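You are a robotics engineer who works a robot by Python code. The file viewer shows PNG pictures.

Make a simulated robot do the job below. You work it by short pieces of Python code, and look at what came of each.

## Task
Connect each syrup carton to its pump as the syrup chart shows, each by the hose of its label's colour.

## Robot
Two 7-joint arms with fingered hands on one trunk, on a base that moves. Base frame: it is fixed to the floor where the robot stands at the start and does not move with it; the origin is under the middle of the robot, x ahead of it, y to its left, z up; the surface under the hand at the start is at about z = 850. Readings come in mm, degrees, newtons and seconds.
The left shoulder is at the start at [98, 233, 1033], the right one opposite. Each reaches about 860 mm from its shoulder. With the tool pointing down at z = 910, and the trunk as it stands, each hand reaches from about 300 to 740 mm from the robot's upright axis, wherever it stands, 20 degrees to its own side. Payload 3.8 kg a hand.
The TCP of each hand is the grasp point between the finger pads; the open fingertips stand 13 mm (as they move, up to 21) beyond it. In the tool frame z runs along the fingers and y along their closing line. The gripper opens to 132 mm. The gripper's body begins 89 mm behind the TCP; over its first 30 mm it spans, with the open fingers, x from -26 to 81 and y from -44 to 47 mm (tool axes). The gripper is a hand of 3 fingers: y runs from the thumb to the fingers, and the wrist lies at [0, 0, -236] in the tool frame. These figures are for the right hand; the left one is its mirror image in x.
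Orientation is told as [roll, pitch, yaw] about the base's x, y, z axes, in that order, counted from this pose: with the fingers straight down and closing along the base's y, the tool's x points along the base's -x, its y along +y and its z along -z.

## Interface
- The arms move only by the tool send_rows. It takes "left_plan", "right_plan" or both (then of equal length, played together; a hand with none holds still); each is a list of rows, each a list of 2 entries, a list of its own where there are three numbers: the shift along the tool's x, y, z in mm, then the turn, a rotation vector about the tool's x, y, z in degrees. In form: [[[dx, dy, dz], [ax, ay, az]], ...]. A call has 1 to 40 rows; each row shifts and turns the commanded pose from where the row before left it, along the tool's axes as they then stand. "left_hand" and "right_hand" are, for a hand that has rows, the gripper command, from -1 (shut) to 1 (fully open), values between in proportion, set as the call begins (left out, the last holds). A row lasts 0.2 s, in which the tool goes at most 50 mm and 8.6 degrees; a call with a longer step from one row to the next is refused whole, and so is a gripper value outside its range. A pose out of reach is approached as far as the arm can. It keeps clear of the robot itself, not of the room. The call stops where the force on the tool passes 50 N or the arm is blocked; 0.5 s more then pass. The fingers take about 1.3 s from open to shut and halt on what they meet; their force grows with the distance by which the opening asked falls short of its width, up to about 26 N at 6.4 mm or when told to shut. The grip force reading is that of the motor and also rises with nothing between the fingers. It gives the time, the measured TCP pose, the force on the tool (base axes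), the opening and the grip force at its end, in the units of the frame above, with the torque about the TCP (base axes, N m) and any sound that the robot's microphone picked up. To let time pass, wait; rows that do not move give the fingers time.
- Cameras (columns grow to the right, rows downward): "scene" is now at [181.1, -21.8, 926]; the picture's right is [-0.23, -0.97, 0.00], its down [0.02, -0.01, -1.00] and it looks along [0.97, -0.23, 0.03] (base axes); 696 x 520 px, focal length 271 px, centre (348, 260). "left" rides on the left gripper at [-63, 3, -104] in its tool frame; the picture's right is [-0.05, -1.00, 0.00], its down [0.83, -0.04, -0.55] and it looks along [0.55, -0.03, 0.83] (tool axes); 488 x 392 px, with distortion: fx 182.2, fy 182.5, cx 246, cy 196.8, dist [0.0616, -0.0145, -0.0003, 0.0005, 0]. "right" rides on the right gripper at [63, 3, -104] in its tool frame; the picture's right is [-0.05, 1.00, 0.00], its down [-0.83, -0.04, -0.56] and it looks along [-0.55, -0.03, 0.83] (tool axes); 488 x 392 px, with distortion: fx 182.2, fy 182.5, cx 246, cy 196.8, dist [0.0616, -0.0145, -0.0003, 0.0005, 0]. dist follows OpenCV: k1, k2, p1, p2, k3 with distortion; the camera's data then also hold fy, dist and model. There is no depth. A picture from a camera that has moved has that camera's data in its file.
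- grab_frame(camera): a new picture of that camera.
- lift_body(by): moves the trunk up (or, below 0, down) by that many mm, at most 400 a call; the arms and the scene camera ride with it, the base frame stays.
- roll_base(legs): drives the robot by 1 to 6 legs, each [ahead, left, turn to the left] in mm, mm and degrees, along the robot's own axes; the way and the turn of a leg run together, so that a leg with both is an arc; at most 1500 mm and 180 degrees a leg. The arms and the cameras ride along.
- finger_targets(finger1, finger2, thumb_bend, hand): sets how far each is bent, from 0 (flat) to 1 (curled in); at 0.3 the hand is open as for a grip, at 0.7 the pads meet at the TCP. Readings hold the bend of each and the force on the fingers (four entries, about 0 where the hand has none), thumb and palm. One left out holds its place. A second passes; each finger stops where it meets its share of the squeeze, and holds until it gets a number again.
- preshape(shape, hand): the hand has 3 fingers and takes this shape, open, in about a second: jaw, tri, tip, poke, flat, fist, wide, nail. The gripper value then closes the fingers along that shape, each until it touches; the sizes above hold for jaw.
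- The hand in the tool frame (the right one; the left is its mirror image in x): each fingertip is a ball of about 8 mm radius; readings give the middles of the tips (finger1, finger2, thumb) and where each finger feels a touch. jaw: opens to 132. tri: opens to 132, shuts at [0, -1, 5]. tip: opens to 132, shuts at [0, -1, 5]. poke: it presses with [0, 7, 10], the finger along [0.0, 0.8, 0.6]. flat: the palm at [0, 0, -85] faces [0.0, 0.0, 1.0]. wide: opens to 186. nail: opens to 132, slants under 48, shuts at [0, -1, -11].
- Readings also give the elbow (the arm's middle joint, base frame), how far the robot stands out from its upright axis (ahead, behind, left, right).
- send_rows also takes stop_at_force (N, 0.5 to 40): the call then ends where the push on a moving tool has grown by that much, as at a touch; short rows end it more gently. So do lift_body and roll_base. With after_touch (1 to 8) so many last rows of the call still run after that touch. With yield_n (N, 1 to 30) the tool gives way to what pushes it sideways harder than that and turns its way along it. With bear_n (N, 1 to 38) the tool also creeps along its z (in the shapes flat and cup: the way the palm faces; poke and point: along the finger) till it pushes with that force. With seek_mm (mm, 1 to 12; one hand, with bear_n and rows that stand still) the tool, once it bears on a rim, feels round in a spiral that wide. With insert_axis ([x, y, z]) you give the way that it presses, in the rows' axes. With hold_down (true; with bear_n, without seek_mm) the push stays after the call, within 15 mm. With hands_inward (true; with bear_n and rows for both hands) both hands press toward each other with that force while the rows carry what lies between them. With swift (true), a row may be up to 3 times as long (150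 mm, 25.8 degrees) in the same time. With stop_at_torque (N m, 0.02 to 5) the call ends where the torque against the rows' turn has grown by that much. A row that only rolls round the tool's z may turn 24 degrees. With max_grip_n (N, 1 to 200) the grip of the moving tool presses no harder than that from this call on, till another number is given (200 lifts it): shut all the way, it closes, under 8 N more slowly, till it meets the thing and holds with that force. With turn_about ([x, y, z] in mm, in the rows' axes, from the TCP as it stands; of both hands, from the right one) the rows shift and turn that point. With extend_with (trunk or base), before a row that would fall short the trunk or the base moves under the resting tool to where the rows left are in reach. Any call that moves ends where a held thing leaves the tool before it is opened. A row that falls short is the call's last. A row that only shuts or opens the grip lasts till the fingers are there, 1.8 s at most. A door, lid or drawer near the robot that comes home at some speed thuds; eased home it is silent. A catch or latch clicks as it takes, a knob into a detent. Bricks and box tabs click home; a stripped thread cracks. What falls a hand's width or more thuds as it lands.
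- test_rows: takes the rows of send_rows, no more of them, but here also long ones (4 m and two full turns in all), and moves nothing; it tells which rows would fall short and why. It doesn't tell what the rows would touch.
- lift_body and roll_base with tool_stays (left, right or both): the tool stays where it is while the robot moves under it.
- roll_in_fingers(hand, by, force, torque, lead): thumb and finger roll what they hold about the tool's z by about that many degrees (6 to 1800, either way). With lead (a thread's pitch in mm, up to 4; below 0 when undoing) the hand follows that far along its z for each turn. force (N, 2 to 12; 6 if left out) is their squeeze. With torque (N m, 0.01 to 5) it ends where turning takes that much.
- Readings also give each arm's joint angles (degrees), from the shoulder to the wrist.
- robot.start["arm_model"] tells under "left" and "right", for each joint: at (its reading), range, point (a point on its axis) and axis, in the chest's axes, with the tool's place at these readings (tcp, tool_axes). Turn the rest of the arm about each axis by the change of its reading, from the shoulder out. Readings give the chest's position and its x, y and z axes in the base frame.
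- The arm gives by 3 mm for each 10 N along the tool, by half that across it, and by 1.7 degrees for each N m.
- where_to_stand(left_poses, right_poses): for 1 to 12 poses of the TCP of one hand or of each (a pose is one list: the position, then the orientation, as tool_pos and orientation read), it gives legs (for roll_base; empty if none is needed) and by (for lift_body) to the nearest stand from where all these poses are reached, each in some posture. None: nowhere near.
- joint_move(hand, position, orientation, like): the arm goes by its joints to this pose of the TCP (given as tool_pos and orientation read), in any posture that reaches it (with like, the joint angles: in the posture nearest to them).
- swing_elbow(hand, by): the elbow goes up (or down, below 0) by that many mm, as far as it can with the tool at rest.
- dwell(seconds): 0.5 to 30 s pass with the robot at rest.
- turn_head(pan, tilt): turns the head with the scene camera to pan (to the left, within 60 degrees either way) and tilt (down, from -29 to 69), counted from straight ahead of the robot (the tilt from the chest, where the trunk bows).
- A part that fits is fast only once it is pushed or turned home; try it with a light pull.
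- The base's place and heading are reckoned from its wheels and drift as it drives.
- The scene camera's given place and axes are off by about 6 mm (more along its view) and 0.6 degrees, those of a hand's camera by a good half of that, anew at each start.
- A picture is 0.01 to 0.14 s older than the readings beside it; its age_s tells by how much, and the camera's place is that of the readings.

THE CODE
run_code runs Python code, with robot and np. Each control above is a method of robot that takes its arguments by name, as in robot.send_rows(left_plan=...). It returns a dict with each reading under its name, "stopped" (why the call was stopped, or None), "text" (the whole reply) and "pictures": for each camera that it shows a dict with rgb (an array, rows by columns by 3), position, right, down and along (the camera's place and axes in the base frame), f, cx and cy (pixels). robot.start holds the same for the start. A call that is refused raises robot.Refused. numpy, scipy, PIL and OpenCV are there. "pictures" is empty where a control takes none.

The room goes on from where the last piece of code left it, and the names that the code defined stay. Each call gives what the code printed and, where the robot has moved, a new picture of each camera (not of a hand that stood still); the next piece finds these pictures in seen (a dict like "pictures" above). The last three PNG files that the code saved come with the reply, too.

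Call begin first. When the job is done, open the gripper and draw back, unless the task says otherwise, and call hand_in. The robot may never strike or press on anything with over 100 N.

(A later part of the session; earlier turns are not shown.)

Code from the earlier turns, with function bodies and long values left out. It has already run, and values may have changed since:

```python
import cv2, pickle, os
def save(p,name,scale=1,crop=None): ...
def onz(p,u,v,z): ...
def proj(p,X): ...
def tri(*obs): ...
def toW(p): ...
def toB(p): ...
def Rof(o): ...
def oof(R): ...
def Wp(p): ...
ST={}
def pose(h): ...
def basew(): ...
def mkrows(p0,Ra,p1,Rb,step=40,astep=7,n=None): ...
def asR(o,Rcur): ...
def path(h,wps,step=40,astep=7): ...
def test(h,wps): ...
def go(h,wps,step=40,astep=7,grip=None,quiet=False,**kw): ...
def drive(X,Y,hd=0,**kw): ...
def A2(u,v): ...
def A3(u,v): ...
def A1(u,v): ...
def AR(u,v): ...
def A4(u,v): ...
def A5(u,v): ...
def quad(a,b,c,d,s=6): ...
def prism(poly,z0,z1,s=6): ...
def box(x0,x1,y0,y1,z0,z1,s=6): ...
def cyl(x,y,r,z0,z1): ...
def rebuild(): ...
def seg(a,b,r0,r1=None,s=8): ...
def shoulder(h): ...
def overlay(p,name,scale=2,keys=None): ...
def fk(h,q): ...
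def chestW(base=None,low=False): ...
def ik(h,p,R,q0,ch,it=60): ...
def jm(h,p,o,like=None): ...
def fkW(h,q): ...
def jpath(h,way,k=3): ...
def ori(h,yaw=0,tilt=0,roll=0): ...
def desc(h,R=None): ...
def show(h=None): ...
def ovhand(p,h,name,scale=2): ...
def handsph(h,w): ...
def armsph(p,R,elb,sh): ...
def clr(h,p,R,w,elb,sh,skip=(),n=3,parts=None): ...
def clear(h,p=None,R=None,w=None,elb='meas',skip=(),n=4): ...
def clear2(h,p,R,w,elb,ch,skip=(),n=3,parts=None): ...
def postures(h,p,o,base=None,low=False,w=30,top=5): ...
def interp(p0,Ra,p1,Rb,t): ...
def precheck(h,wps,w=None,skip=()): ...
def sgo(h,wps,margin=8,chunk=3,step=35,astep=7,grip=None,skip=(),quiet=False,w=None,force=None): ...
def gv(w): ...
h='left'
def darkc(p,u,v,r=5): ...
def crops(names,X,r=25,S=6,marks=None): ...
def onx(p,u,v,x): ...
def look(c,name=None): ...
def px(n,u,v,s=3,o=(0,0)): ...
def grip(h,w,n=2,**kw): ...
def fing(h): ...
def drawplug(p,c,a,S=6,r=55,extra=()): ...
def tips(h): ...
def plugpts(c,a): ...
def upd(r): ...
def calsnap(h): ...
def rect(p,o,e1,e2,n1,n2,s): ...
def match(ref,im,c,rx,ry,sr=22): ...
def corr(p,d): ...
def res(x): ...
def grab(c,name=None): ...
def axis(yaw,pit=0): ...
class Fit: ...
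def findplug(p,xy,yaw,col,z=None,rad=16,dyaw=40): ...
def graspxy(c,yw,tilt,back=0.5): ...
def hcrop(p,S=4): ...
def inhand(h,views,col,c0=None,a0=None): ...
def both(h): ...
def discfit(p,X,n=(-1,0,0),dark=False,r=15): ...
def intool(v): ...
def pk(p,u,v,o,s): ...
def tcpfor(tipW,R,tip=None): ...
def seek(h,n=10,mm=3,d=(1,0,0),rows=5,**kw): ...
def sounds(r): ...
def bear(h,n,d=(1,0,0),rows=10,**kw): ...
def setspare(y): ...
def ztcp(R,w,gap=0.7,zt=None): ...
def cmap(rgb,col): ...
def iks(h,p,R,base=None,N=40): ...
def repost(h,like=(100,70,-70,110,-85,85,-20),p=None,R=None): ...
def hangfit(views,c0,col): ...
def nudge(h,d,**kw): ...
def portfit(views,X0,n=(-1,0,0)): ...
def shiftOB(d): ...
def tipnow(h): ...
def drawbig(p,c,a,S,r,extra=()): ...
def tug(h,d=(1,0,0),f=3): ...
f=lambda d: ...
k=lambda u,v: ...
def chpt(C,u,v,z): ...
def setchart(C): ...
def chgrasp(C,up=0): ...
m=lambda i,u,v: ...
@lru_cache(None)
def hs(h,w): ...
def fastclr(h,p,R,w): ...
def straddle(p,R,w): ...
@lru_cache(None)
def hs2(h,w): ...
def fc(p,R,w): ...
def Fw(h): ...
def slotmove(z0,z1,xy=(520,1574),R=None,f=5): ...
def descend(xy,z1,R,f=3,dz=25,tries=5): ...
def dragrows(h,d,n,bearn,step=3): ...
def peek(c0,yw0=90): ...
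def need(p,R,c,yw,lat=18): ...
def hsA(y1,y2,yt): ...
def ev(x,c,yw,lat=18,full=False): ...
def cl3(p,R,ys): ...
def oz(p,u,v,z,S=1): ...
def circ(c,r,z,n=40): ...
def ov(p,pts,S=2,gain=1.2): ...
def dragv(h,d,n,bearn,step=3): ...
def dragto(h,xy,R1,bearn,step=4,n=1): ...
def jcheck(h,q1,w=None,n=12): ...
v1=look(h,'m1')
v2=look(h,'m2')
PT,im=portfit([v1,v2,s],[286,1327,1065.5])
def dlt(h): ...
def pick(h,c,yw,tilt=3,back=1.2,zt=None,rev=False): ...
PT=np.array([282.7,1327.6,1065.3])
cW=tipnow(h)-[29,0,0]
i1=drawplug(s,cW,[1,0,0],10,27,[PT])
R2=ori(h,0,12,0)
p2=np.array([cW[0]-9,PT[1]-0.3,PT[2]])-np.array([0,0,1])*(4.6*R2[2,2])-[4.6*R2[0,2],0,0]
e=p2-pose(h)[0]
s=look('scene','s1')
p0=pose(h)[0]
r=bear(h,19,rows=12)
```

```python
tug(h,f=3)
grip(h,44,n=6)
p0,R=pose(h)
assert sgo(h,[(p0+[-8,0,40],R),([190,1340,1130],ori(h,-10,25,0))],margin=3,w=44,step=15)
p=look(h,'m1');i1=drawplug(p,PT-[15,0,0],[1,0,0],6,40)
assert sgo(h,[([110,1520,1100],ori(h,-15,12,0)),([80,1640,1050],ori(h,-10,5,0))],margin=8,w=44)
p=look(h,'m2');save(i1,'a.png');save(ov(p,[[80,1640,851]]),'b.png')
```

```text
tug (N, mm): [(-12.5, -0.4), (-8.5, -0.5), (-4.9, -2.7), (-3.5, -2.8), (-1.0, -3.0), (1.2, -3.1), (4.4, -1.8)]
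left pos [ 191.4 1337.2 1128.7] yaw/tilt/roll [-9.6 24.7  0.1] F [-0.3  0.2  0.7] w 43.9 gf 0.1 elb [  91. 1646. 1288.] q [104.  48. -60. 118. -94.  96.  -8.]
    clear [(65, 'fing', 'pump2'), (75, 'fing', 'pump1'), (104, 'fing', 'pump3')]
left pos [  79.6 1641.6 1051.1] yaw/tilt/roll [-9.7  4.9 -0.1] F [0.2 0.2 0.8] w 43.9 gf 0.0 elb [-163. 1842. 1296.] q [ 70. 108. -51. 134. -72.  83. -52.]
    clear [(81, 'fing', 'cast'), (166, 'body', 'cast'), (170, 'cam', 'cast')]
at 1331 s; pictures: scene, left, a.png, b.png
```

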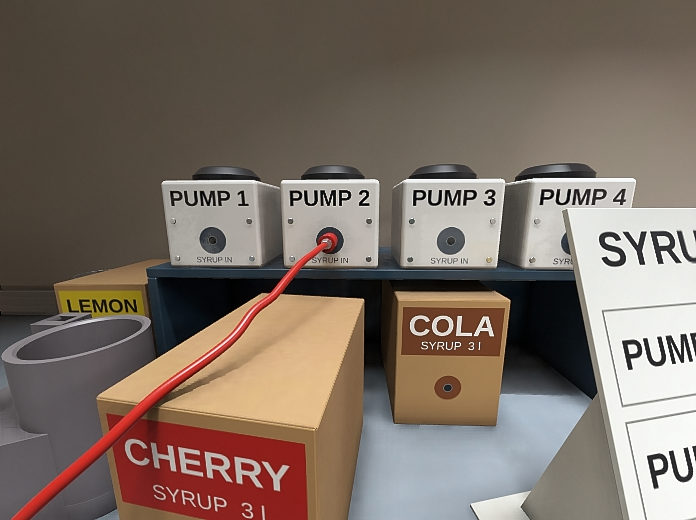

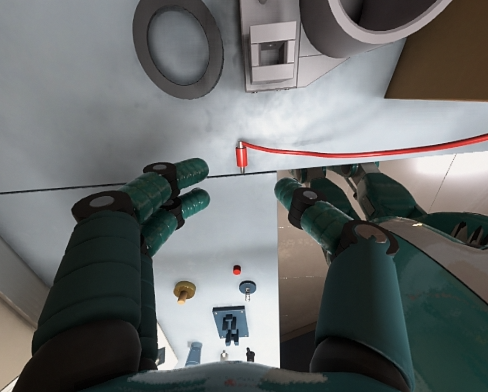

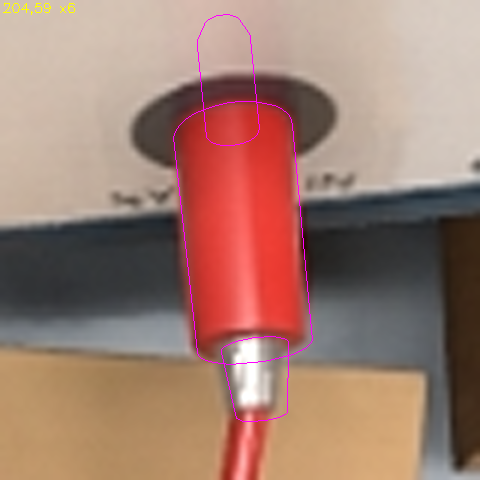

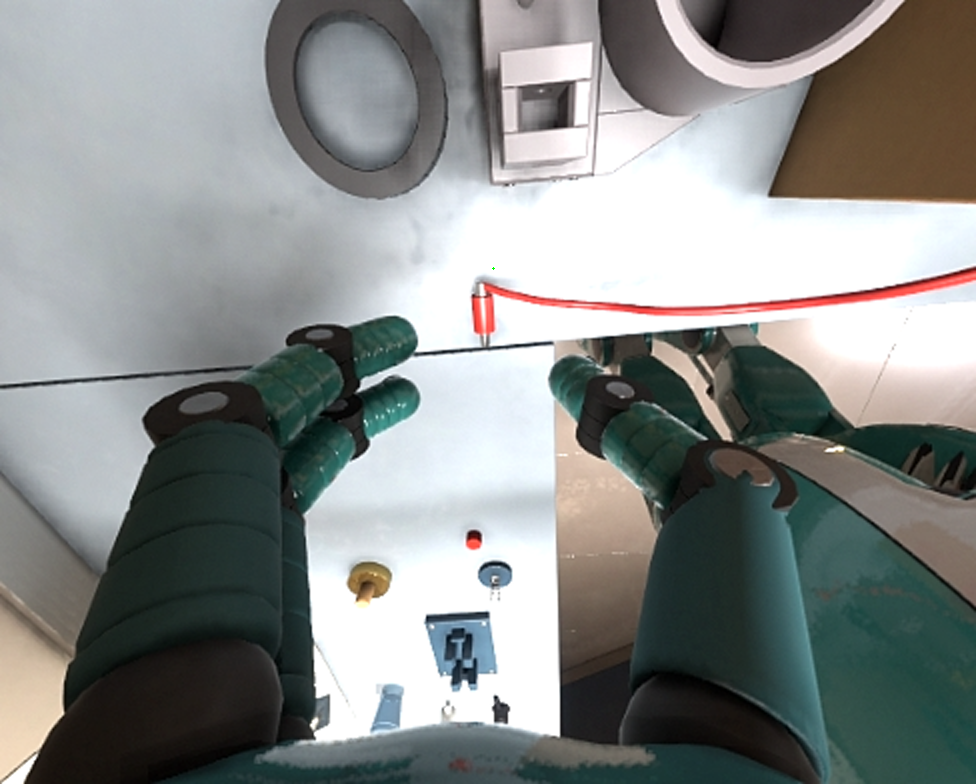

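```python
c,yw=findplug(p,oz(p,483,313,860,2)[:2],175,'red',rad=4,dyaw=10)
for u,v in((500,291),(520,298),(560,305),(620,310)): print(oz(p,u,v,858,2))
print('seam',oz(p,484,346,851,2),'ring',oz(p,375,197,872,2),'cast',oz(p,495,184,851,2),oz(p,595,178,851,2))
CH=np.array([93.5,1378,900.8]);n_=axis(-9.5)
ch=chestW()
for name,seq in (('front',[([*c[:2],866],ori(h,yw,3,0)),([50,1600,950],ori(h,90,3,0)),([40,1480,930],ori(h,30,3,0)),(CH-35*n_+[0,0,5],ori(h,-9.5,3,0))]),('rear',[([*c[:2],866],ori(h,yw-180,-3,0)),([50,1600,950],ori(h,80,-3,0)),([40,1480,930],ori(h,130,-3,0)),(CH-35*n_+[0,0,5],ori(h,170.5,-3,0))])):
    q=np.array([90,100,-90,110,-70,60,130 if name=='front' else -50.]);print(name)
    for pp,RR in seq:
        q,e,ok=ik(h,pp,RR,q,ch);print('  ',ok,q.round(),e.round(),clear2(h,np.array(pp,float),RR,36,e,ch,n=2))
```

```text
plug [  48.4 1651.5  860. ] yaw 176.9 score -4
[  63.3 1636.1  858. ]
[  55.9 1620.4  858. ]
[  46.4 1588.1  858. ]
[  36.5 1539.1  858. ]
seam [  15.2 1655.2  851. ] ring [ 137.5 1714.6  872. ] cast [ 136.8 1632.3  851. ] [ 132.1 1561.   851. ]
front
   True [  80.   98. -100.  134.  -98.   61.  140.] [-109. 1841. 1259.] [(50, 'cam', 'cast'), (65, 'body', 'cast')]
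   True [ 93.  96. -93. 143. -90.  74.  65.] [ -96. 1830. 1282.] [(36, 'fing', 'cast'), (81, 'body', 'cast')]
   False [ 141.   47. -146.  143.  -91.   29.   38.] [  22. 1609. 1431.] [(31, 'fing', 'cherry'), (52, 'body', 'cherry')]
   True [ 137.   32. -134.  134.  -90.   27.   12.] [  55. 1525. 1407.] [(7, 'cam', 'cherry'), (16, 'fing', 'cherry')]
rear
   True [  80.   98. -100.  134.  -98.   61.  -40.] [-109. 1841. 1259.] [(15, 'cam', 'cast'), (65, 'body', 'cast')]
   True [ 91. 100. -92. 141. -86.  69.  48.] [-119. 1838. 1282.] [(36, 'fing', 'cast'), (81, 'body', 'cast')]
   False [ 140.   53. -146.  143.  -91.   29.  134.] [  18. 1641. 1421.] [(54, 'cam', 'cherry'), (68, 'body', 'cherry')]
   False [ 148.   17. -146.  133.  -62.    7.  171.] [  11. 1435. 1435.] [(3, 'cam', 'cherry'), (18, 'fing', 'cherry')]
at 1331 s; pictures: none, as the robot has not moved
```

```python
assert sgo(h,[([70,1600,1100],ori(h,-10,15,0))],margin=8,w=44)
drive(-325,1293,0,tool_stays='left');show(h)
upd(robot.turn_head(pan=10,tilt=38));s=look('scene','s1')
assert sgo(h,[([10,1500,1060],ori(h,-20,30,0)),([20,1430,930],ori(h,-35,42,0))],margin=8,w=60,grip=gv(60))
v1=look(h,'m1')
assert sgo(h,[([25,1385,905],ori(h,-9,35,0))],margin=8,w=60)
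v2=look(h,'m2');s2=look('scene','s2')
CH,im=portfit([v1,v2,s],[93.5,1378,900.8],-axis(-9.5));save(im,'a.png');print(portfit([v1,v2],CH,-axis(-9.5))[0])
save(cv2.resize(s['rgb'],None,fx=1.5,fy=1.5,interpolation=cv2.INTER_CUBIC),'b.png')
```

```text
left pos [  69.7 1599.1 1098.9] yaw/tilt/roll [-10.1  14.9   0.1] F [ 0.6 -0.3 -0.2] w 43.9 gf 0.1 elb [-178. 1839. 1308.] q [ 77. 111. -43. 142. -69.  81. -44.]
    clear [(115, 'fing', 'cast'), (163, 'fing', 'cherry'), (201, 'cam', 'pump1')]
base [-326.4 1294.5   -0.5] None
left pos [  69.8 1598.9 1100.6] yaw/tilt/roll [-10.1  14.8   0. ] F [-0.5 -0.2 -0.4] w 43.9 gf 0.1 elb [-189. 1828. 1271.] q [ 79.  93. -49. 123. -79.  88. -48.]
    clear [(117, 'fing', 'cast'), (164, 'fing', 'cherry'), (202, 'cam', 'pump1')]
ABORT None 27.619152054628884 3.940773086009776 ['left hand out of reach, approached as far as the arm can: row 2 (row 2: joint 4 at its end (1 is at the shoulder); short by 28.0 mm and 4.0 degrees)']
left pos [  22.8 1523.1 1068.1] yaw/tilt/roll [-17.8  26.7  -0.1] F [-0.3  0.7 -0.2] w 59.3 gf 0.0 elb [-165. 1827. 1189.] q [ 53.  81. -19. 144. -94.  91. -34.]
    clear [(116, 'fing', 'cherry'), (123, 'fing', 'cast'), (207, 'body', 'cherry')]
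Traceback (most recent call last):
  File "code178", line 4, in <module>
    assert sgo(h,[([10,1500,1060],ori(h,-20,30,0)),([20,1430,930],ori(h,-35,42,0))],margin=8,w=60,grip=gv(60))
           ~~~^^^^^^^^^^^^^^^^^^^^^^^^^^^^^^^^^^^^^^^^^^^^^^^^^^^^^^^^^^^^^^^^^^^^^^^^^^^^^^^^^^^^^^^^^^^^^^^^
AssertionError
at 1339 s; pictures: scene, right, left
```

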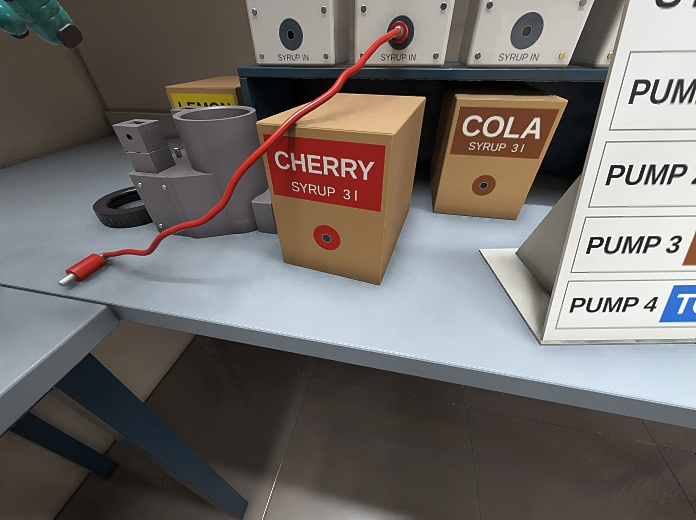

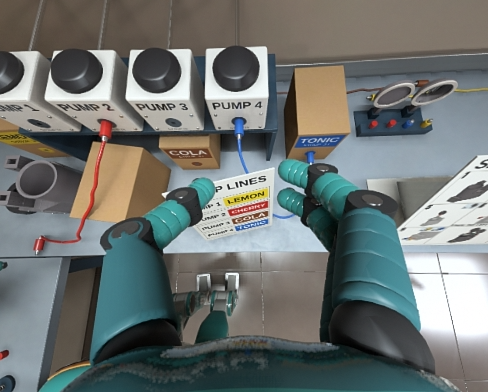

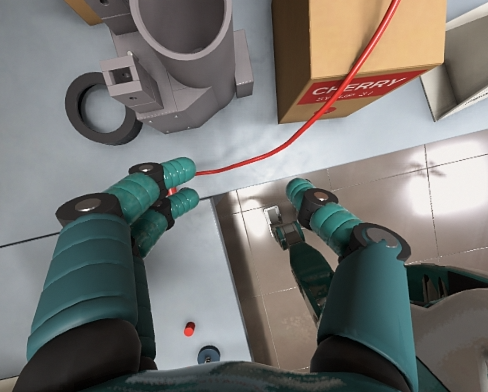

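```python
assert sgo(h,[([25,1470,1080],ori(h,-12,12,0))],margin=8,w=30,grip=gv(30))
repost(h,like=(110,60,-90,130,-80,70,-15),p=[20,1380,1075],R=ori(h,-9,12,0))
assert sgo(h,[([10,1360,1000],ori(h,-9,15,0)),([12,1360,915],ori(h,-5,22,0))],margin=8,w=30)
v2=look(h,'m2');s2=look('scene','s2')
CH,im=portfit([v2,s],[93.5,1378,900.8],-axis(-9.5));save(im,'a.png')
print([oz(s,u,v,1002) for u,v in((257,121),(386,134),(425,97))],[oz(s,u,v,851) for u,v in((284,262),(381,284))])
```

```text
left pos [  25.8 1469.9 1081.5] yaw/tilt/roll [-12.   11.5   0.4] F [-0.1  0.3 -0.1] w 28.2 gf 0.0 elb [ -70. 1758. 1211.] q [ 78.  65. -39. 131. -84. 105. -19.]
    clear [(104, 'fing', 'cherry'), (135, 'fing', 'cast'), (191, 'body', 'cherry')]
aim [119.  61. -87. 128. -77.  76.  -7.] [ -62. 1680. 1359.] True [(86, 'fing', 'cherry')]
left pos [  20.1 1379.4 1075. ] yaw/tilt/roll [-9.  12.  -0.1] F [-0.1 -0.5 -0.1] w 30.6 gf 0.0 elb [ -54. 1686. 1349.] q [116.  60. -83. 128. -78.  78.  -7.]
    clear [(86, 'fing', 'cherry'), (170, 'fing', 'cast'), (176, 'fing', 'chart')]
left pos [  10.3 1360.9  915.4] yaw/tilt/roll [-4.9 22.1  0.3] F [0.3 0.2 0.5] w 30.6 gf 0.0 elb [   4. 1630. 1261.] q [ 102.   45.  -99.  136. -119.   74.   25.]
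    clear [(63, 'cam', 'cherry'), (63, 'fing', 'cherry'), (99, 'body', 'cherry')]
port [  90.4 1378.4  900.3] [0.5, 0.5]
[array([ 112.5, 1440.5, 1002. ]), array([  85.5, 1324.6, 1002. ]), array([ 270.9, 1289.3, 1002. ])] [array([ 101. , 1435.5,  851. ]), array([  83. , 1317.8,  851. ])]
at 1346 s; pictures: scene, left, a.png
```

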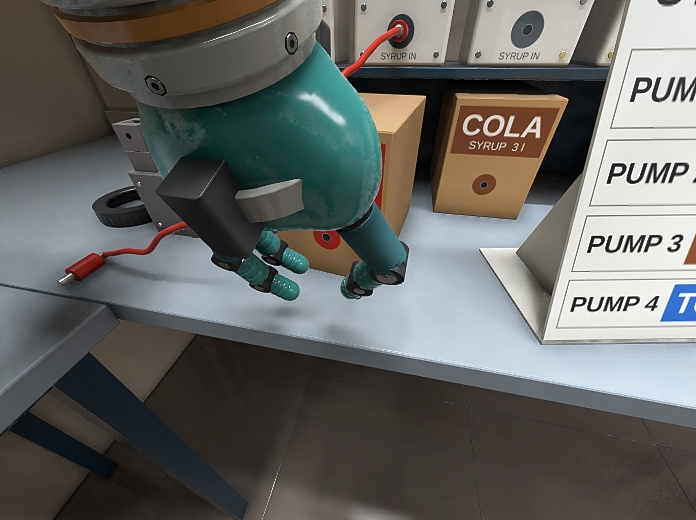

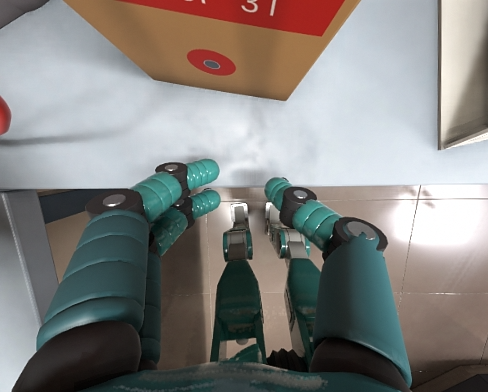

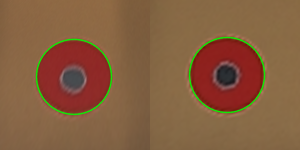

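```python
A_=oz(v2,153,80,851);B_=oz(v2,286,99.5,851);d=A_-B_;yc=np.degrees(np.arctan2(-d[0],d[1]));print(A_,B_,(A_+B_)/2,yc)
print(discfit(v2,[*(A_+B_)[:2]/2,900.8],-axis(yc))[0],discfit(s,[*(A_+B_)[:2]/2,900.8],-axis(yc))[0])
W=[([10,1360,1000],ori(h,-5,12,0)),([10,1380,1070],ori(h,0,8,0)),([30,1560,1050],ori(h,70,3,0)),([35,1640,980],ori(h,150,0,0)),([35,1645,920],ori(h,175,0,0))]
print(precheck(h,W,30))
assert sgo(h,W,margin=8,w=30)
p=look(h,'m1');c,yw=findplug(p,[47,1651],177,'red',rad=8,dyaw=10);save(drawplug(p,c,axis(yw),5,60),'a.png')
```

```text
[ 100.2 1437.5  851. ] [  82.3 1320.4  851. ] [  91.2 1379.   851. ] -8.69100300273979
[  91.3 1379.2  898. ] [  91.1 1378.   899.9]
([((63, 'fing', 'cherry'), [111.0, 52.0, -90.0, 131.0, -90.0, 73.0, 8.0]), ((67, 'fing', 'cherry'), [117.0, 58.0, -85.0, 127.0, -74.0, 79.0, 1.0]), ((84, 'fing', 'cherry'), [113.0, 85.0, -95.0, 125.0, -73.0, 82.0, 40.0]), ((82, 'fing', 'cast'), [106.0, 94.0, -105.0, 122.0, -79.0, 72.0, 104.0]), ((75, 'cam', 'cast'), [100.0, 91.0, -109.0, 121.0, -85.0, 63.0, 131.0])], 0)
left pos [  35.6 1643.6  920.3] yaw/tilt/roll [175.2  -0.   -0.1] F [-0.5  0.3 -0.5] w 30.6 gf 0.1 elb [-168. 1818. 1287.] q [  99.   91. -108.  121.  -85.   64.  131.]
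    clear [(75, 'cam', 'cast'), (88, 'fing', 'cast'), (93, 'body', 'cast')]
plug [  49.7 1648.1  860. ] yaw 172.9 score 356
at 1359 s; pictures: scene, left, a.png
```

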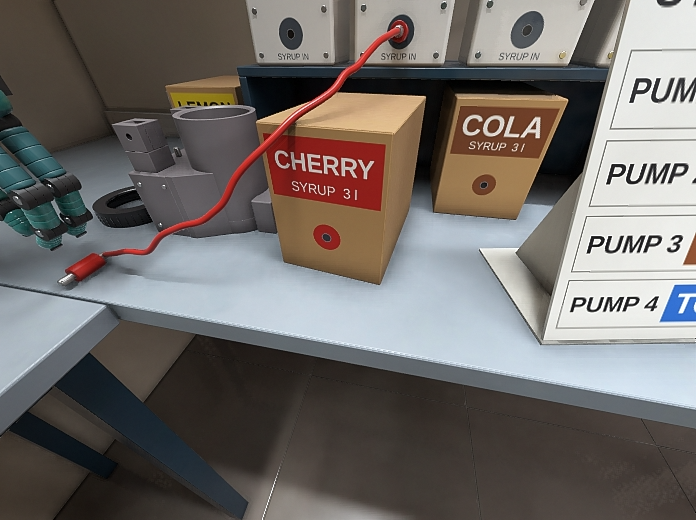

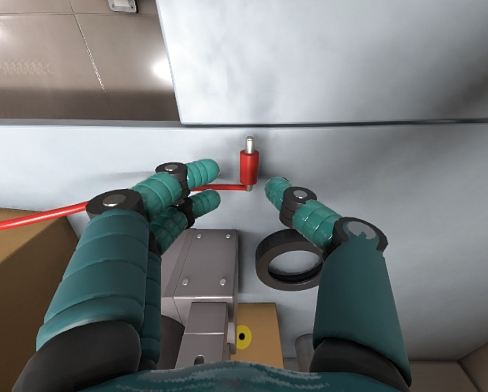

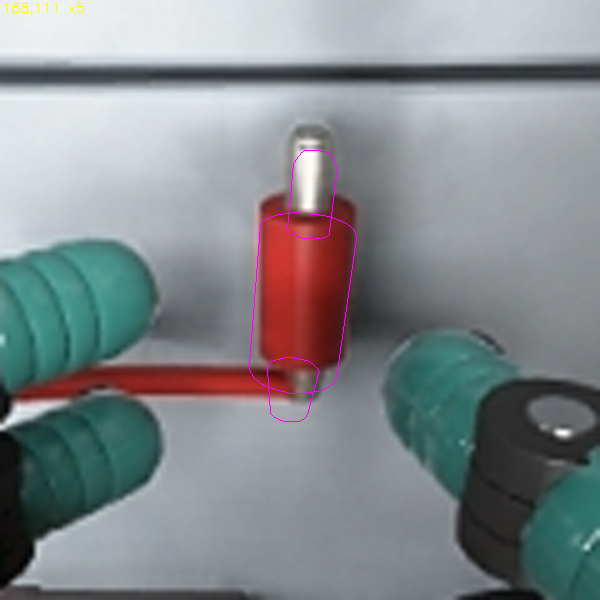

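```python
grip(h,46,n=3)
cv=np.array([46.8,1656.3,860]);Rg,xy=pick(h,cv,160)
upd(robot.send_rows(left_plan=[[[0,0,0],[0,0,0]]]*4,bear_n=0.0+1));print(pose(h)[0],Fw(h))
p=look(h,'m1');i1=hcrop(p,5)
grip(h,0,n=12,max_grip_n=5);print(pose(h)[0],Fw(h));dlt(h)
p=look(h,'m1');save(np.hstack([i1,hcrop(p,5)]),'a.png')
```

```text
True [  49.5 1654.5  865.5] [-0.5 -0.6  0.5] [862.3 860.9 861.2]
  w 46.3 ff [0.1, 0.1, 0.0] touch-tip [None, None, None]
[  47.5 1655.   865.5] [0.1 0.4 1.3]
[  47.4 1655.5  865.8] [ 0.1 -0.6  2. ]
  w 12.5 ff [2.3, 3.7, 5.6] touch-tip [[0.8, -5.3, 2.5], [-0.2, -5.5, 2.0], [1.0, 5.6, 1.7]]
at 1371 s; pictures: scene, left, a.png
```

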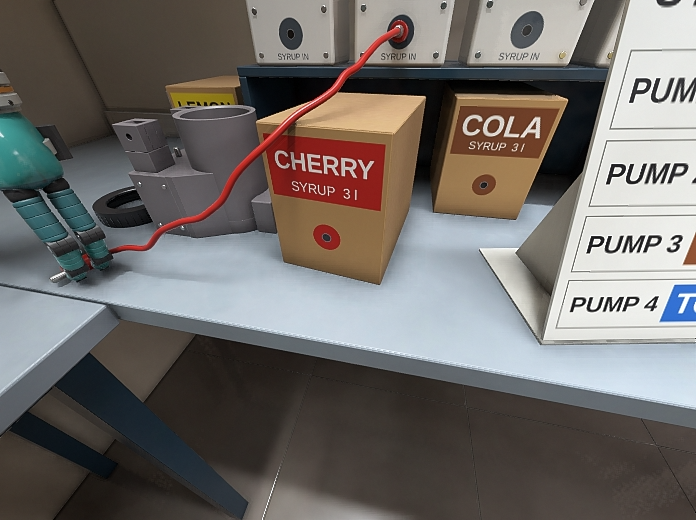

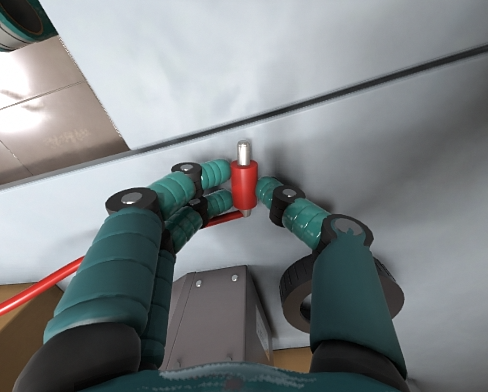

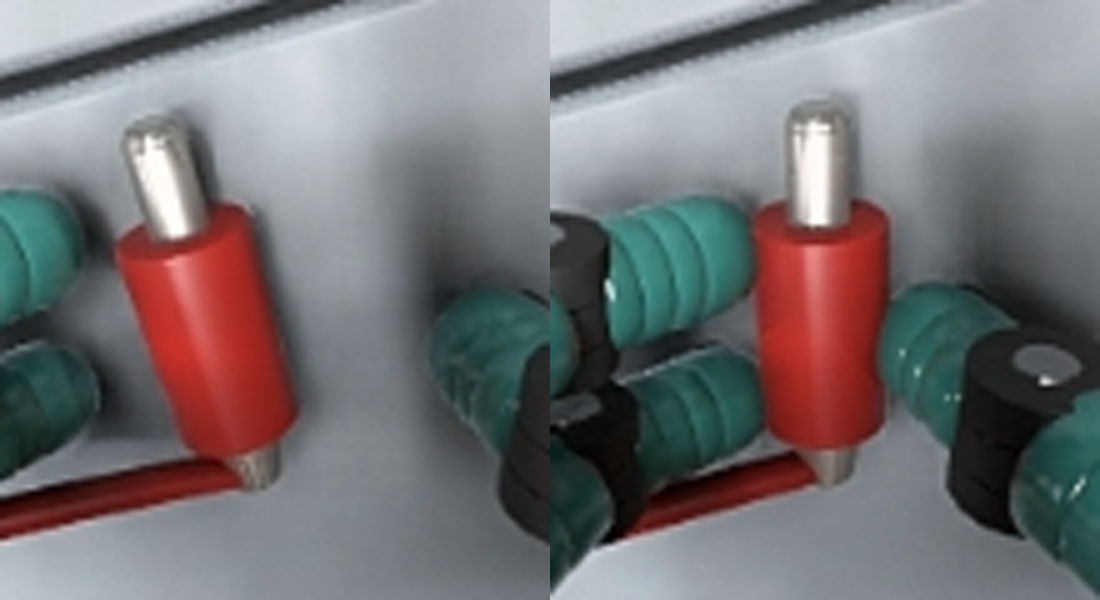

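```python
grip(h,26,n=4)
upd(robot.send_rows(left_plan=[[[0,0,0],[0,0,0]]]*6,bear_n=3));print(pose(h)[0],Fw(h));dlt(h)
grip(h,0,n=10,max_grip_n=5);print(pose(h)[0],Fw(h));dlt(h)
p0,R=pose(h);r=go(h,[(p0+[0,0,8],R)],step=3,quiet=True);print(r['stopped']);dlt(h)
upd(robot.dwell(seconds=.5));dlt(h)
p=look(h,'m1');save(hcrop(p,5),'a.png')
```

```text
[  47.6 1655.9  865.3] [-0.7  1.2  2.7]
  w 26.6 ff [0.0, 0.5, 2.3] touch-tip [None, [4.0, -0.9, 8.7], [4.9, -2.5, 10.0]]
[  47.8 1655.4  865.6] [-0.3  1.   3.5]
  w 12.7 ff [2.6, 4.9, 6.6] touch-tip [[-0.5, -6.8, 0.2], [0.7, -3.6, 2.9], [0.8, 4.8, 2.8]]
None
  w 12.7 ff [2.6, 3.0, 5.7] touch-tip [[-0.7, -6.6, 0.1], [-1.0, -6.3, 0.2], [-0.6, 7.1, 2.5]]
  w 12.7 ff [2.6, 2.9, 5.6] touch-tip [[-0.3, -5.9, 0.3], [-1.2, -5.7, 0.1], [-0.9, 7.0, 1.7]]
at 1378 s; pictures: scene, left, a.png
```

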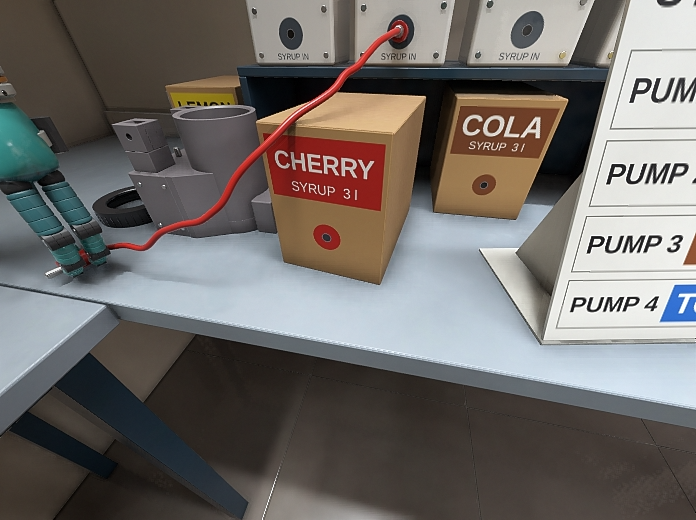

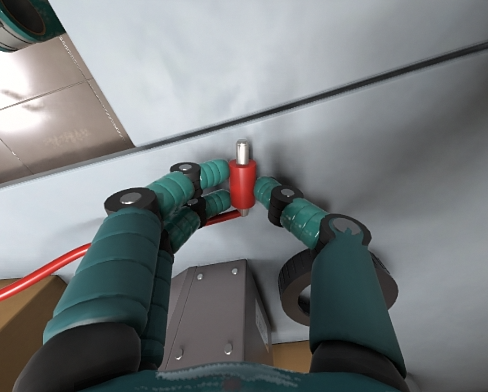

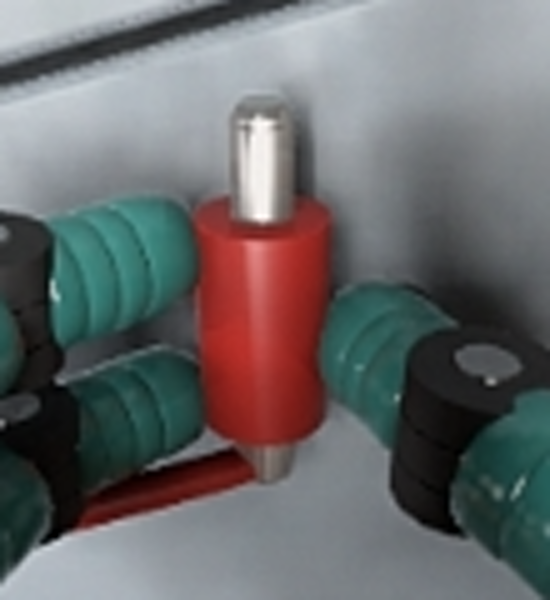

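```python
W=[([55,1670,980],ori(h,140,3,0)),([75,1690,1120],ori(h,110,3,0))]
ims=[]
for wp in W:
    assert sgo(h,[wp],margin=8,w=14,step=25,astep=6,chunk=4,quiet=True);dlt(h)
ims.append(look('scene','s1')['rgb'][:330,:460])
for wp in [([70,1660,1000],ori(h,90,3,0)),([45,1610,915],ori(h,70,3,0))]:
    assert sgo(h,[wp],margin=8,w=14,step=25,astep=6,chunk=4,quiet=True);dlt(h)
ims.append(look('scene','s1')['rgb'][:330,:460]);save(np.hstack(ims),'a.png')
```

```text
w 12.7 ff [2.5, 3.0, 5.5] touch-tip [[0.2, -5.7, 0.3], [-0.9, -6.0, 0.0], [-0.5, 7.3, 1.7]]
  w 12.6 ff [2.6, 3.0, 5.5] touch-tip [[0.2, -6.5, 0.1], [-0.8, -5.9, 0.6], [-1.1, 7.0, 2.0]]
  w 12.6 ff [2.6, 3.0, 5.5] touch-tip [[-0.3, -6.1, -0.1], [-1.7, -6.5, 0.1], [-0.2, 6.8, 1.6]]
  w 12.6 ff [2.5, 3.1, 5.5] touch-tip [[-0.1, -6.6, 0.1], [-1.5, -6.6, -0.1], [-0.6, 7.9, 1.8]]
at 1389 s; pictures: scene, left, a.png
```

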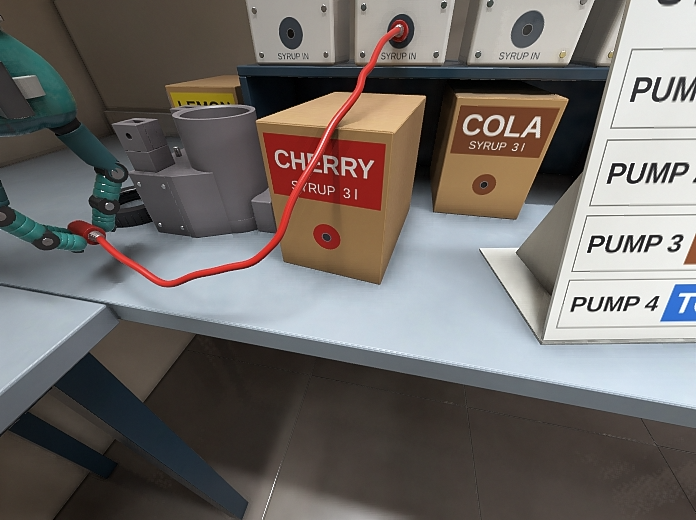

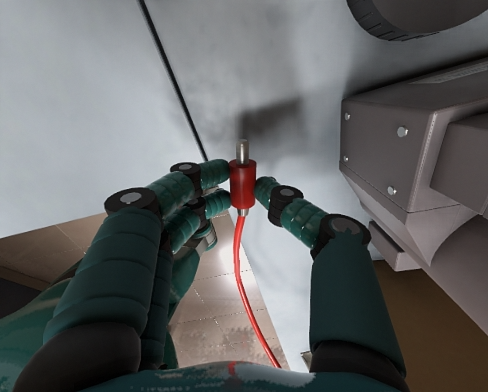

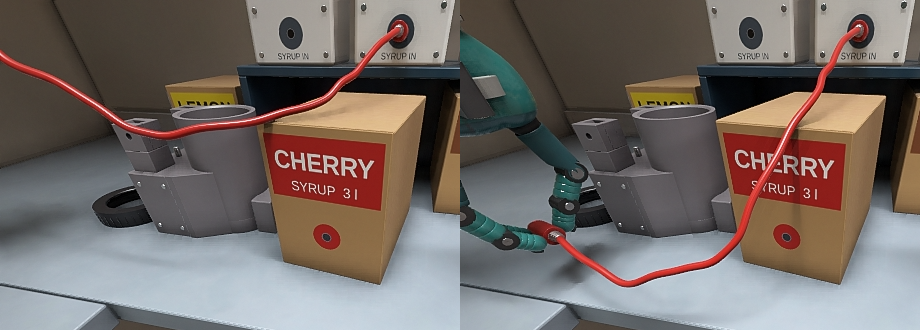

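```python
ims=[]
for wp in [([15,1520,915],ori(h,55,3,0)),([5,1420,912],ori(h,35,3,0)),([10,1345,910],ori(h,10,3,0))]:
    assert sgo(h,[wp],margin=8,w=14,step=22,astep=6,chunk=4,quiet=True);dlt(h)
    ims.append(look('scene','s1')['rgb'][:400,130:590])
save(np.hstack(ims),'a.png');show(h)
```

```text
w 12.1 ff [2.5, 2.9, 5.4] touch-tip [[0.0, -6.0, -0.1], [-1.5, -6.0, 0.2], [-0.8, 7.5, 1.5]]
  w 12.1 ff [2.4, 3.1, 5.4] touch-tip [[-0.1, -6.2, 0.7], [-1.8, -5.5, 0.6], [-0.4, 7.0, 1.7]]
  w 12.1 ff [2.5, 2.9, 5.4] touch-tip [[0.4, -6.7, -0.1], [-2.1, -6.0, -0.1], [-0.3, 7.4, 1.9]]
left pos [  10.5 1346.6  912.3] yaw/tilt/roll [10.4  2.9 -0.3] F [ 0.3  1.6 -0.1] w 12.1 gf 5.1 elb [   2. 1624. 1258.] q [102.  44. -95. 121. -92.  69.  18.]
    clear [(20, 'cam', 'cherry'), (57, 'body', 'cherry'), (61, 'fing', 'cherry')]
at 1396 s; pictures: scene, left, a.png
```

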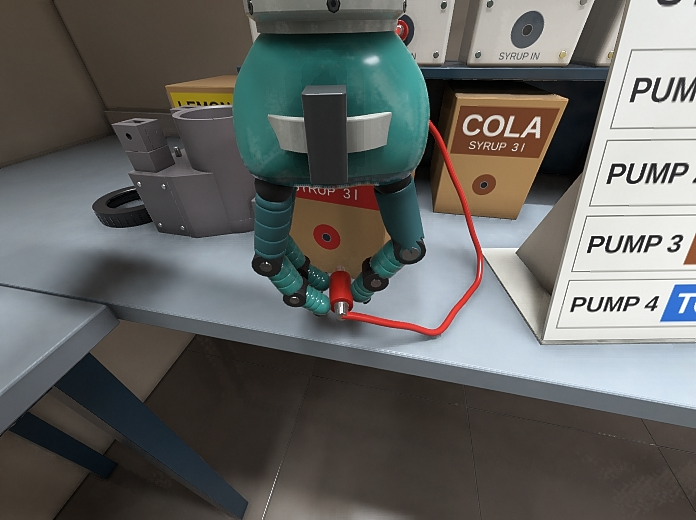

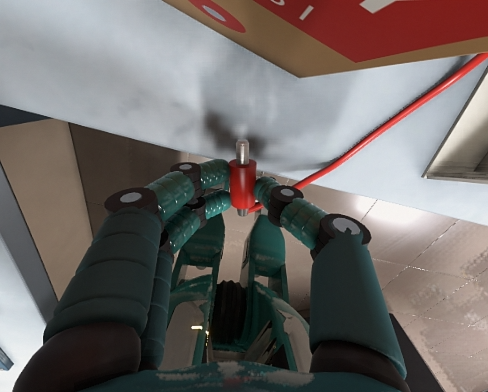

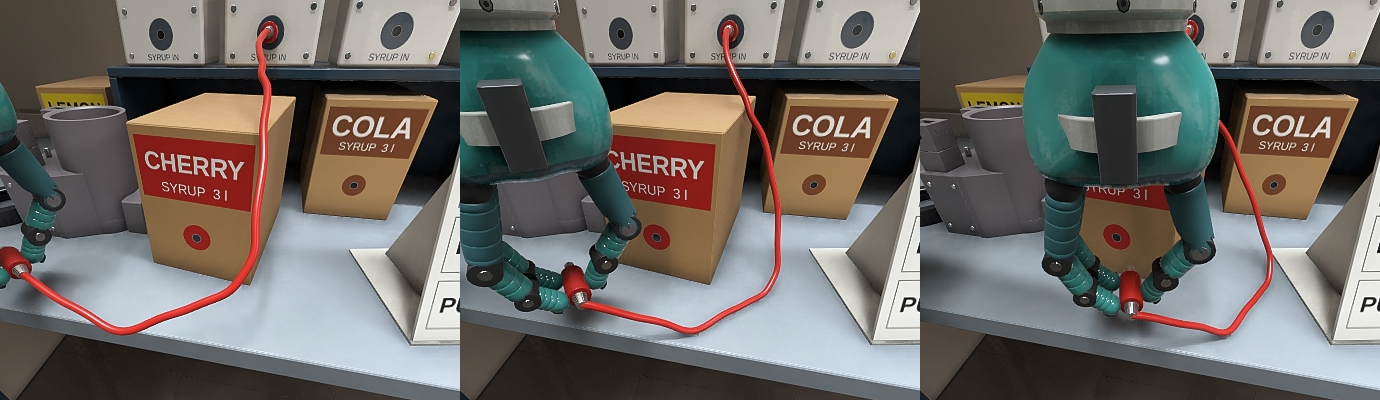

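```python
CH=np.array([91,1378.5,900.3]);nC=axis(-8.7);Ri=ori(h,-8.7,3,0);TIP=np.array([-28.7,1.8,6.8])
assert sgo(h,[(tcpfor(CH-35*nC+[0,0,3],Ri),Ri),(tcpfor(CH-20*nC,Ri),Ri)],margin=3,w=14,step=15,astep=5,chunk=4);dlt(h)
V=both(h);p0,R=pose(h);aW=R@np.array([-1,0,.05]);cW=tipnow(h)-29*aW
save(np.hstack([drawplug(v[0],cW,aW,S_,r_,[CH]) for v,S_,r_ in zip(V,(9,6),(32,48))]),'a.png')
```

```text
left pos [  40.8 1384.4  905.5] yaw/tilt/roll [-8.9  3.2  0.2] F [0.5 0.4 0.5] w 12.1 gf 5.1 elb [  -7. 1658. 1256.] q [100.  50. -97. 119. -93.  67.  -9.]
    clear [(7, 'cam', 'cherry'), (35, 'fing', 'cherry'), (37, 'body', 'cherry')]
  w 12.1 ff [2.6, 3.0, 5.4] touch-tip [[-0.4, -6.2, 0.6], [-1.3, -5.6, 0.0], [-0.5, 7.4, 2.0]]
at 1399 s; pictures: scene, left, a.png
```

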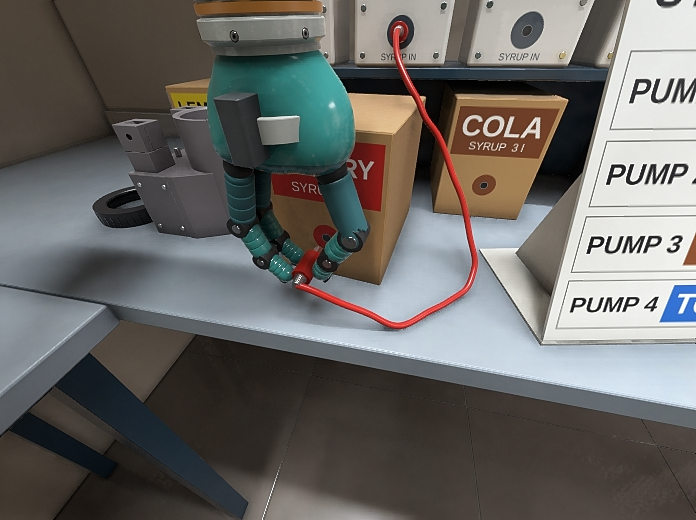

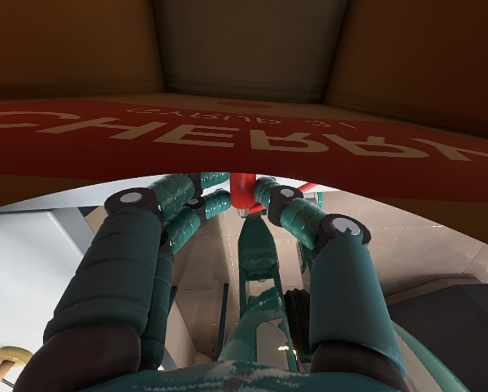

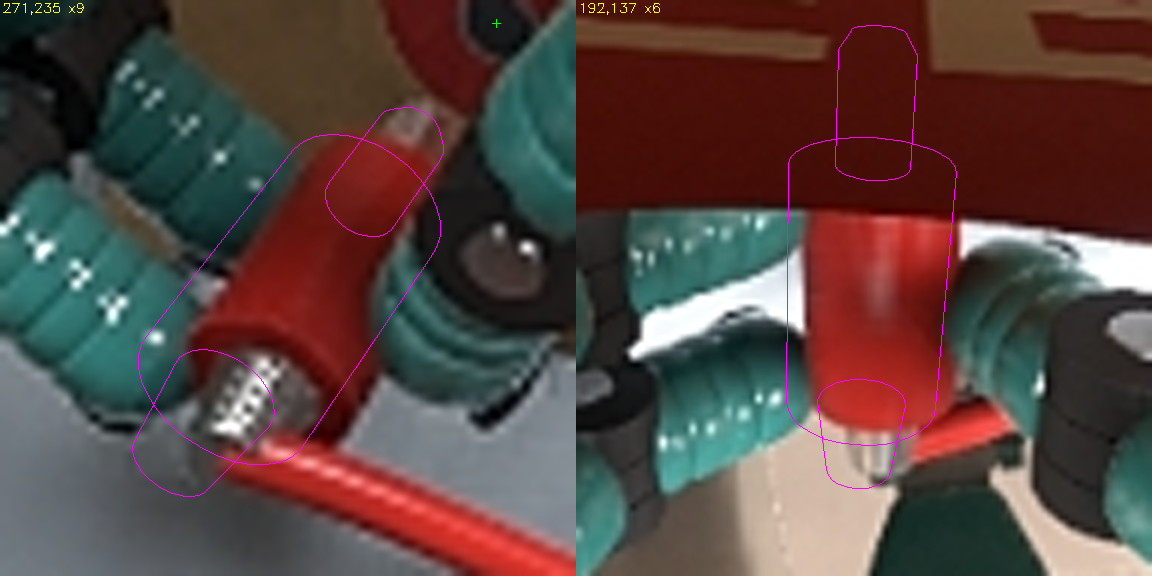

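```python
s_,l_=V[0][0],V[1][0]
Xt,e0=tri(pk(s_,417,113,(271,235),9),pk(l_,262,110,(190,120),5))
Xf,e1=tri(pk(s_,372,192,(271,235),9),pk(l_,263,217,(190,120),5));Xr,e2=tri(pk(s_,275,388,(271,235),9),pk(l_,263,423,(190,120),5))
print(Xt,e0,Xf,e1,Xr,e2,np.linalg.norm(Xf-Xr));a_=(Xf-Xr)/np.linalg.norm(Xf-Xr);print(np.degrees(np.arctan2(a_[1],a_[0])),np.degrees(np.arcsin(a_[2])),[R.T@(x-p0) for x in(Xt,Xf,Xr)])
save(np.hstack([drawplug(v[0],(Xf+Xr)/2,a_,S_,r_,[CH]) for v,S_,r_ in zip(V,(9,6),(32,48))]),'a.png')
```

```text
[  70.2 1381.9  902. ] [0.0, 0.0] [  56.9 1383.2  901.3] [0.0, 0.0] [  26.5 1385.2  901.1] [1.4, 1.4] 30.424040084353994
-3.752153092740692 0.32882141565457723 [array([-29.4,   1.8,   5.2]), array([-16. ,   1. ,   5.2]), array([14.2, -1.7,  3.6])]
at 1399 s; pictures: a.png
```

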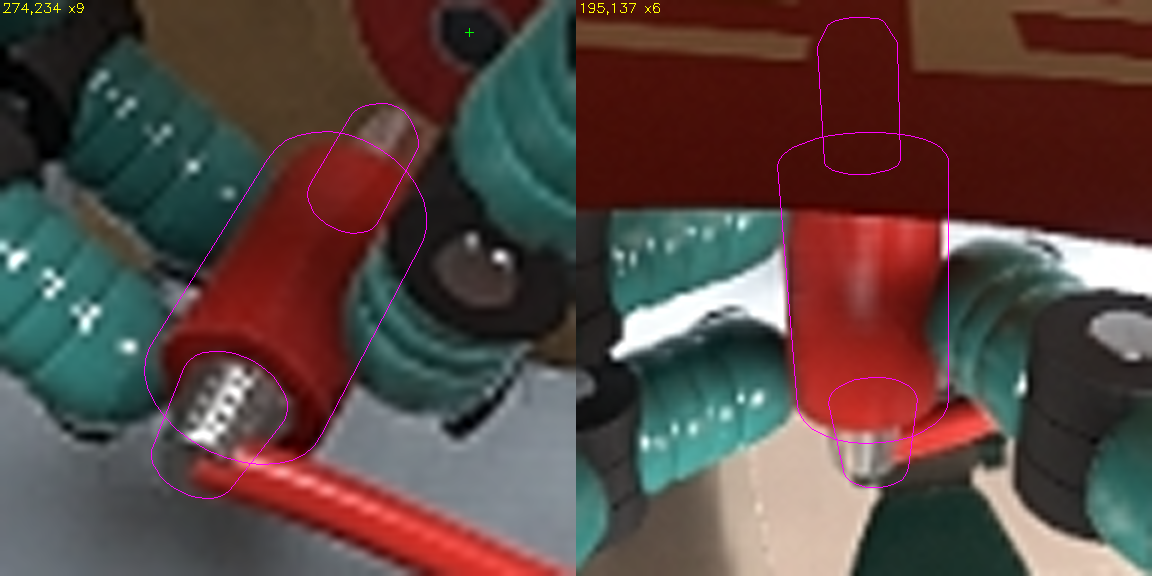

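```python
TIP=np.array([-29.4,1.8,5.5]);Ri=ori(h,-12,3,0)
def approach(h,PT,n,Ri,d0=4,rows=9):
    go(h,[(tcpfor(PT-d0*n,Ri),Ri)],step=4,astep=1.5,quiet=True);upd(robot.dwell(seconds=0.5));e=PT-d0*n-tipnow(h);e-=n*(e@n);print('err',e)
    if np.abs(e).max()>0.7: nudge(h,e);print(PT-tipnow(h))
    p0,R=pose(h)
    r=upd(robot.send_rows(**{h+'_plan':[[(R.T@(1.5*n)).tolist(),[0,0,0]]]*rows},stop_at_force=3));print(bool(r['stopped']),tipnow(h)-PT,'depth %.1f'%((tipnow(h)-PT)@n),Fw(h));dlt(h)
approach(h,CH,nC,Ri)
s=look('scene','s1');i1=drawplug(s,tipnow(h)-29*nC,nC,9,32,[CH])
r=seek(h,8,3,d=nC,max_grip_n=9,left_hand=-1);print(tipnow(h)-CH,(tipnow(h)-CH)@nC,Fw(h));dlt(h)
s=look('scene','s1');save(np.hstack([i1,drawplug(s,tipnow(h)-29*nC,nC,9,32,[CH])]),'a.png')
```

```text
err [ 0.1  0.8 -0.8]
[ 3.1  0.4 -0.8]
True [-1.1 -0.1 -1.1] depth -1.1 [-0.4 -0.5  0. ]
  w 11.9 ff [2.4, 2.8, 5.2] touch-tip [[-0.4, -5.4, 2.4], [-1.2, -6.5, 1.7], [-0.8, 7.2, 2.4]]
["left joints allow a turn about the tool's z of: [150.0, -190.0]", 'the left tool went since the first touch: [0.6, -7.1, 1.8]', 'trunk travel left (down, up): [-482.0, -1.0]', 'stopped in row 5 (left hand): it sank and bears again, or is held from two sides; the commanded pose is now the measured one']
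[ 7.8 -1.4  1.9] 7.945502609185943 [-2.1  0.  -0.1]
  w 12.9 ff [4.3, 4.6, 9.2] touch-tip [[0.0, -5.9, 0.0], [-1.1, -5.0, 1.3], [0.4, 6.6, 1.6]]
at 1407 s; pictures: scene, left, a.png
```

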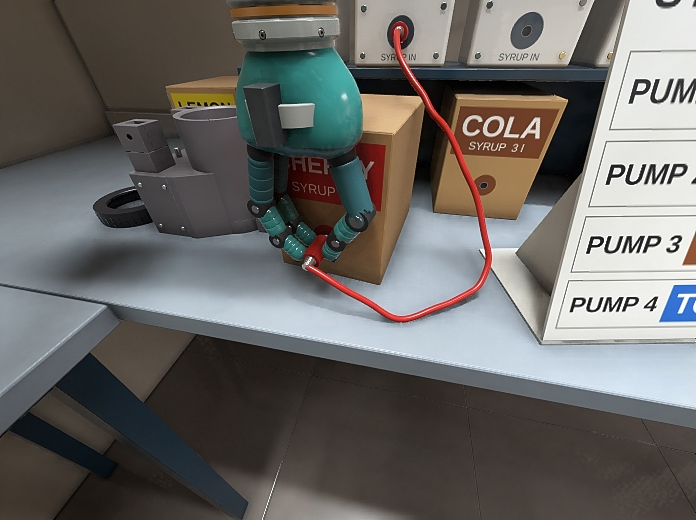

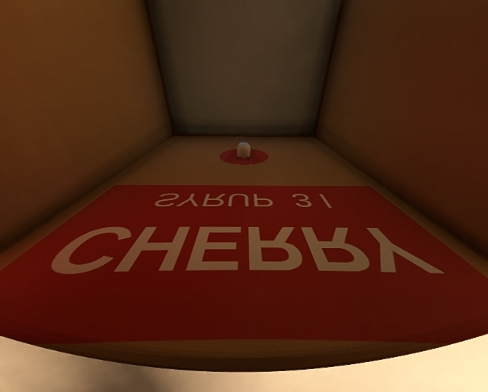

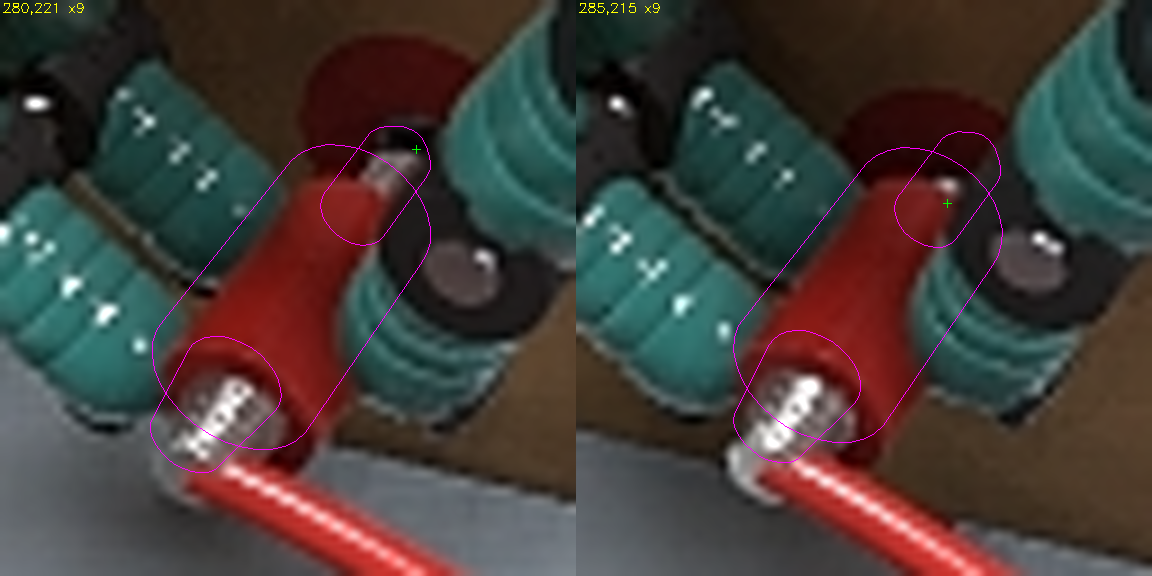

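```python
r=bear(h,9,d=nC,rows=6);print(tipnow(h)-CH,(tipnow(h)-CH)@nC,Fw(h));dlt(h)
nudge(h,-1.5*nC);print(Fw(h),(tipnow(h)-CH)@nC)
grip(h,32,n=5);s=look('scene','s1')
def seatfit(p,PT,n,col):
    F=Fit(p,PT-20*n,col,r=50);ds=np.arange(0,15.1,.5);sc=[F.score(PT+(d-29)*n,n) for d in ds];return ds[int(np.argmax(sc))]
d=seatfit(s,CH,nC,'red');print('depth',d)
save(np.hstack([drawplug(s,CH+(x-29)*nC,nC,9,32,[CH]) for x in (d,9)]),'a.png')
```

```text
[]
[10.4 -1.9  2.6] 10.552037305488726 [-8.7  1.  -0.1]
  w 12.8 ff [5.3, 4.9, 8.9] touch-tip [[0.3, -6.0, 0.4], [-0.6, -6.3, 1.1], [-0.8, 6.1, 1.7]]
[-5.8  1.8 -0.9] 10.503825002855459
depth 15.0
at 1414 s; pictures: scene, right, left, a.png
```

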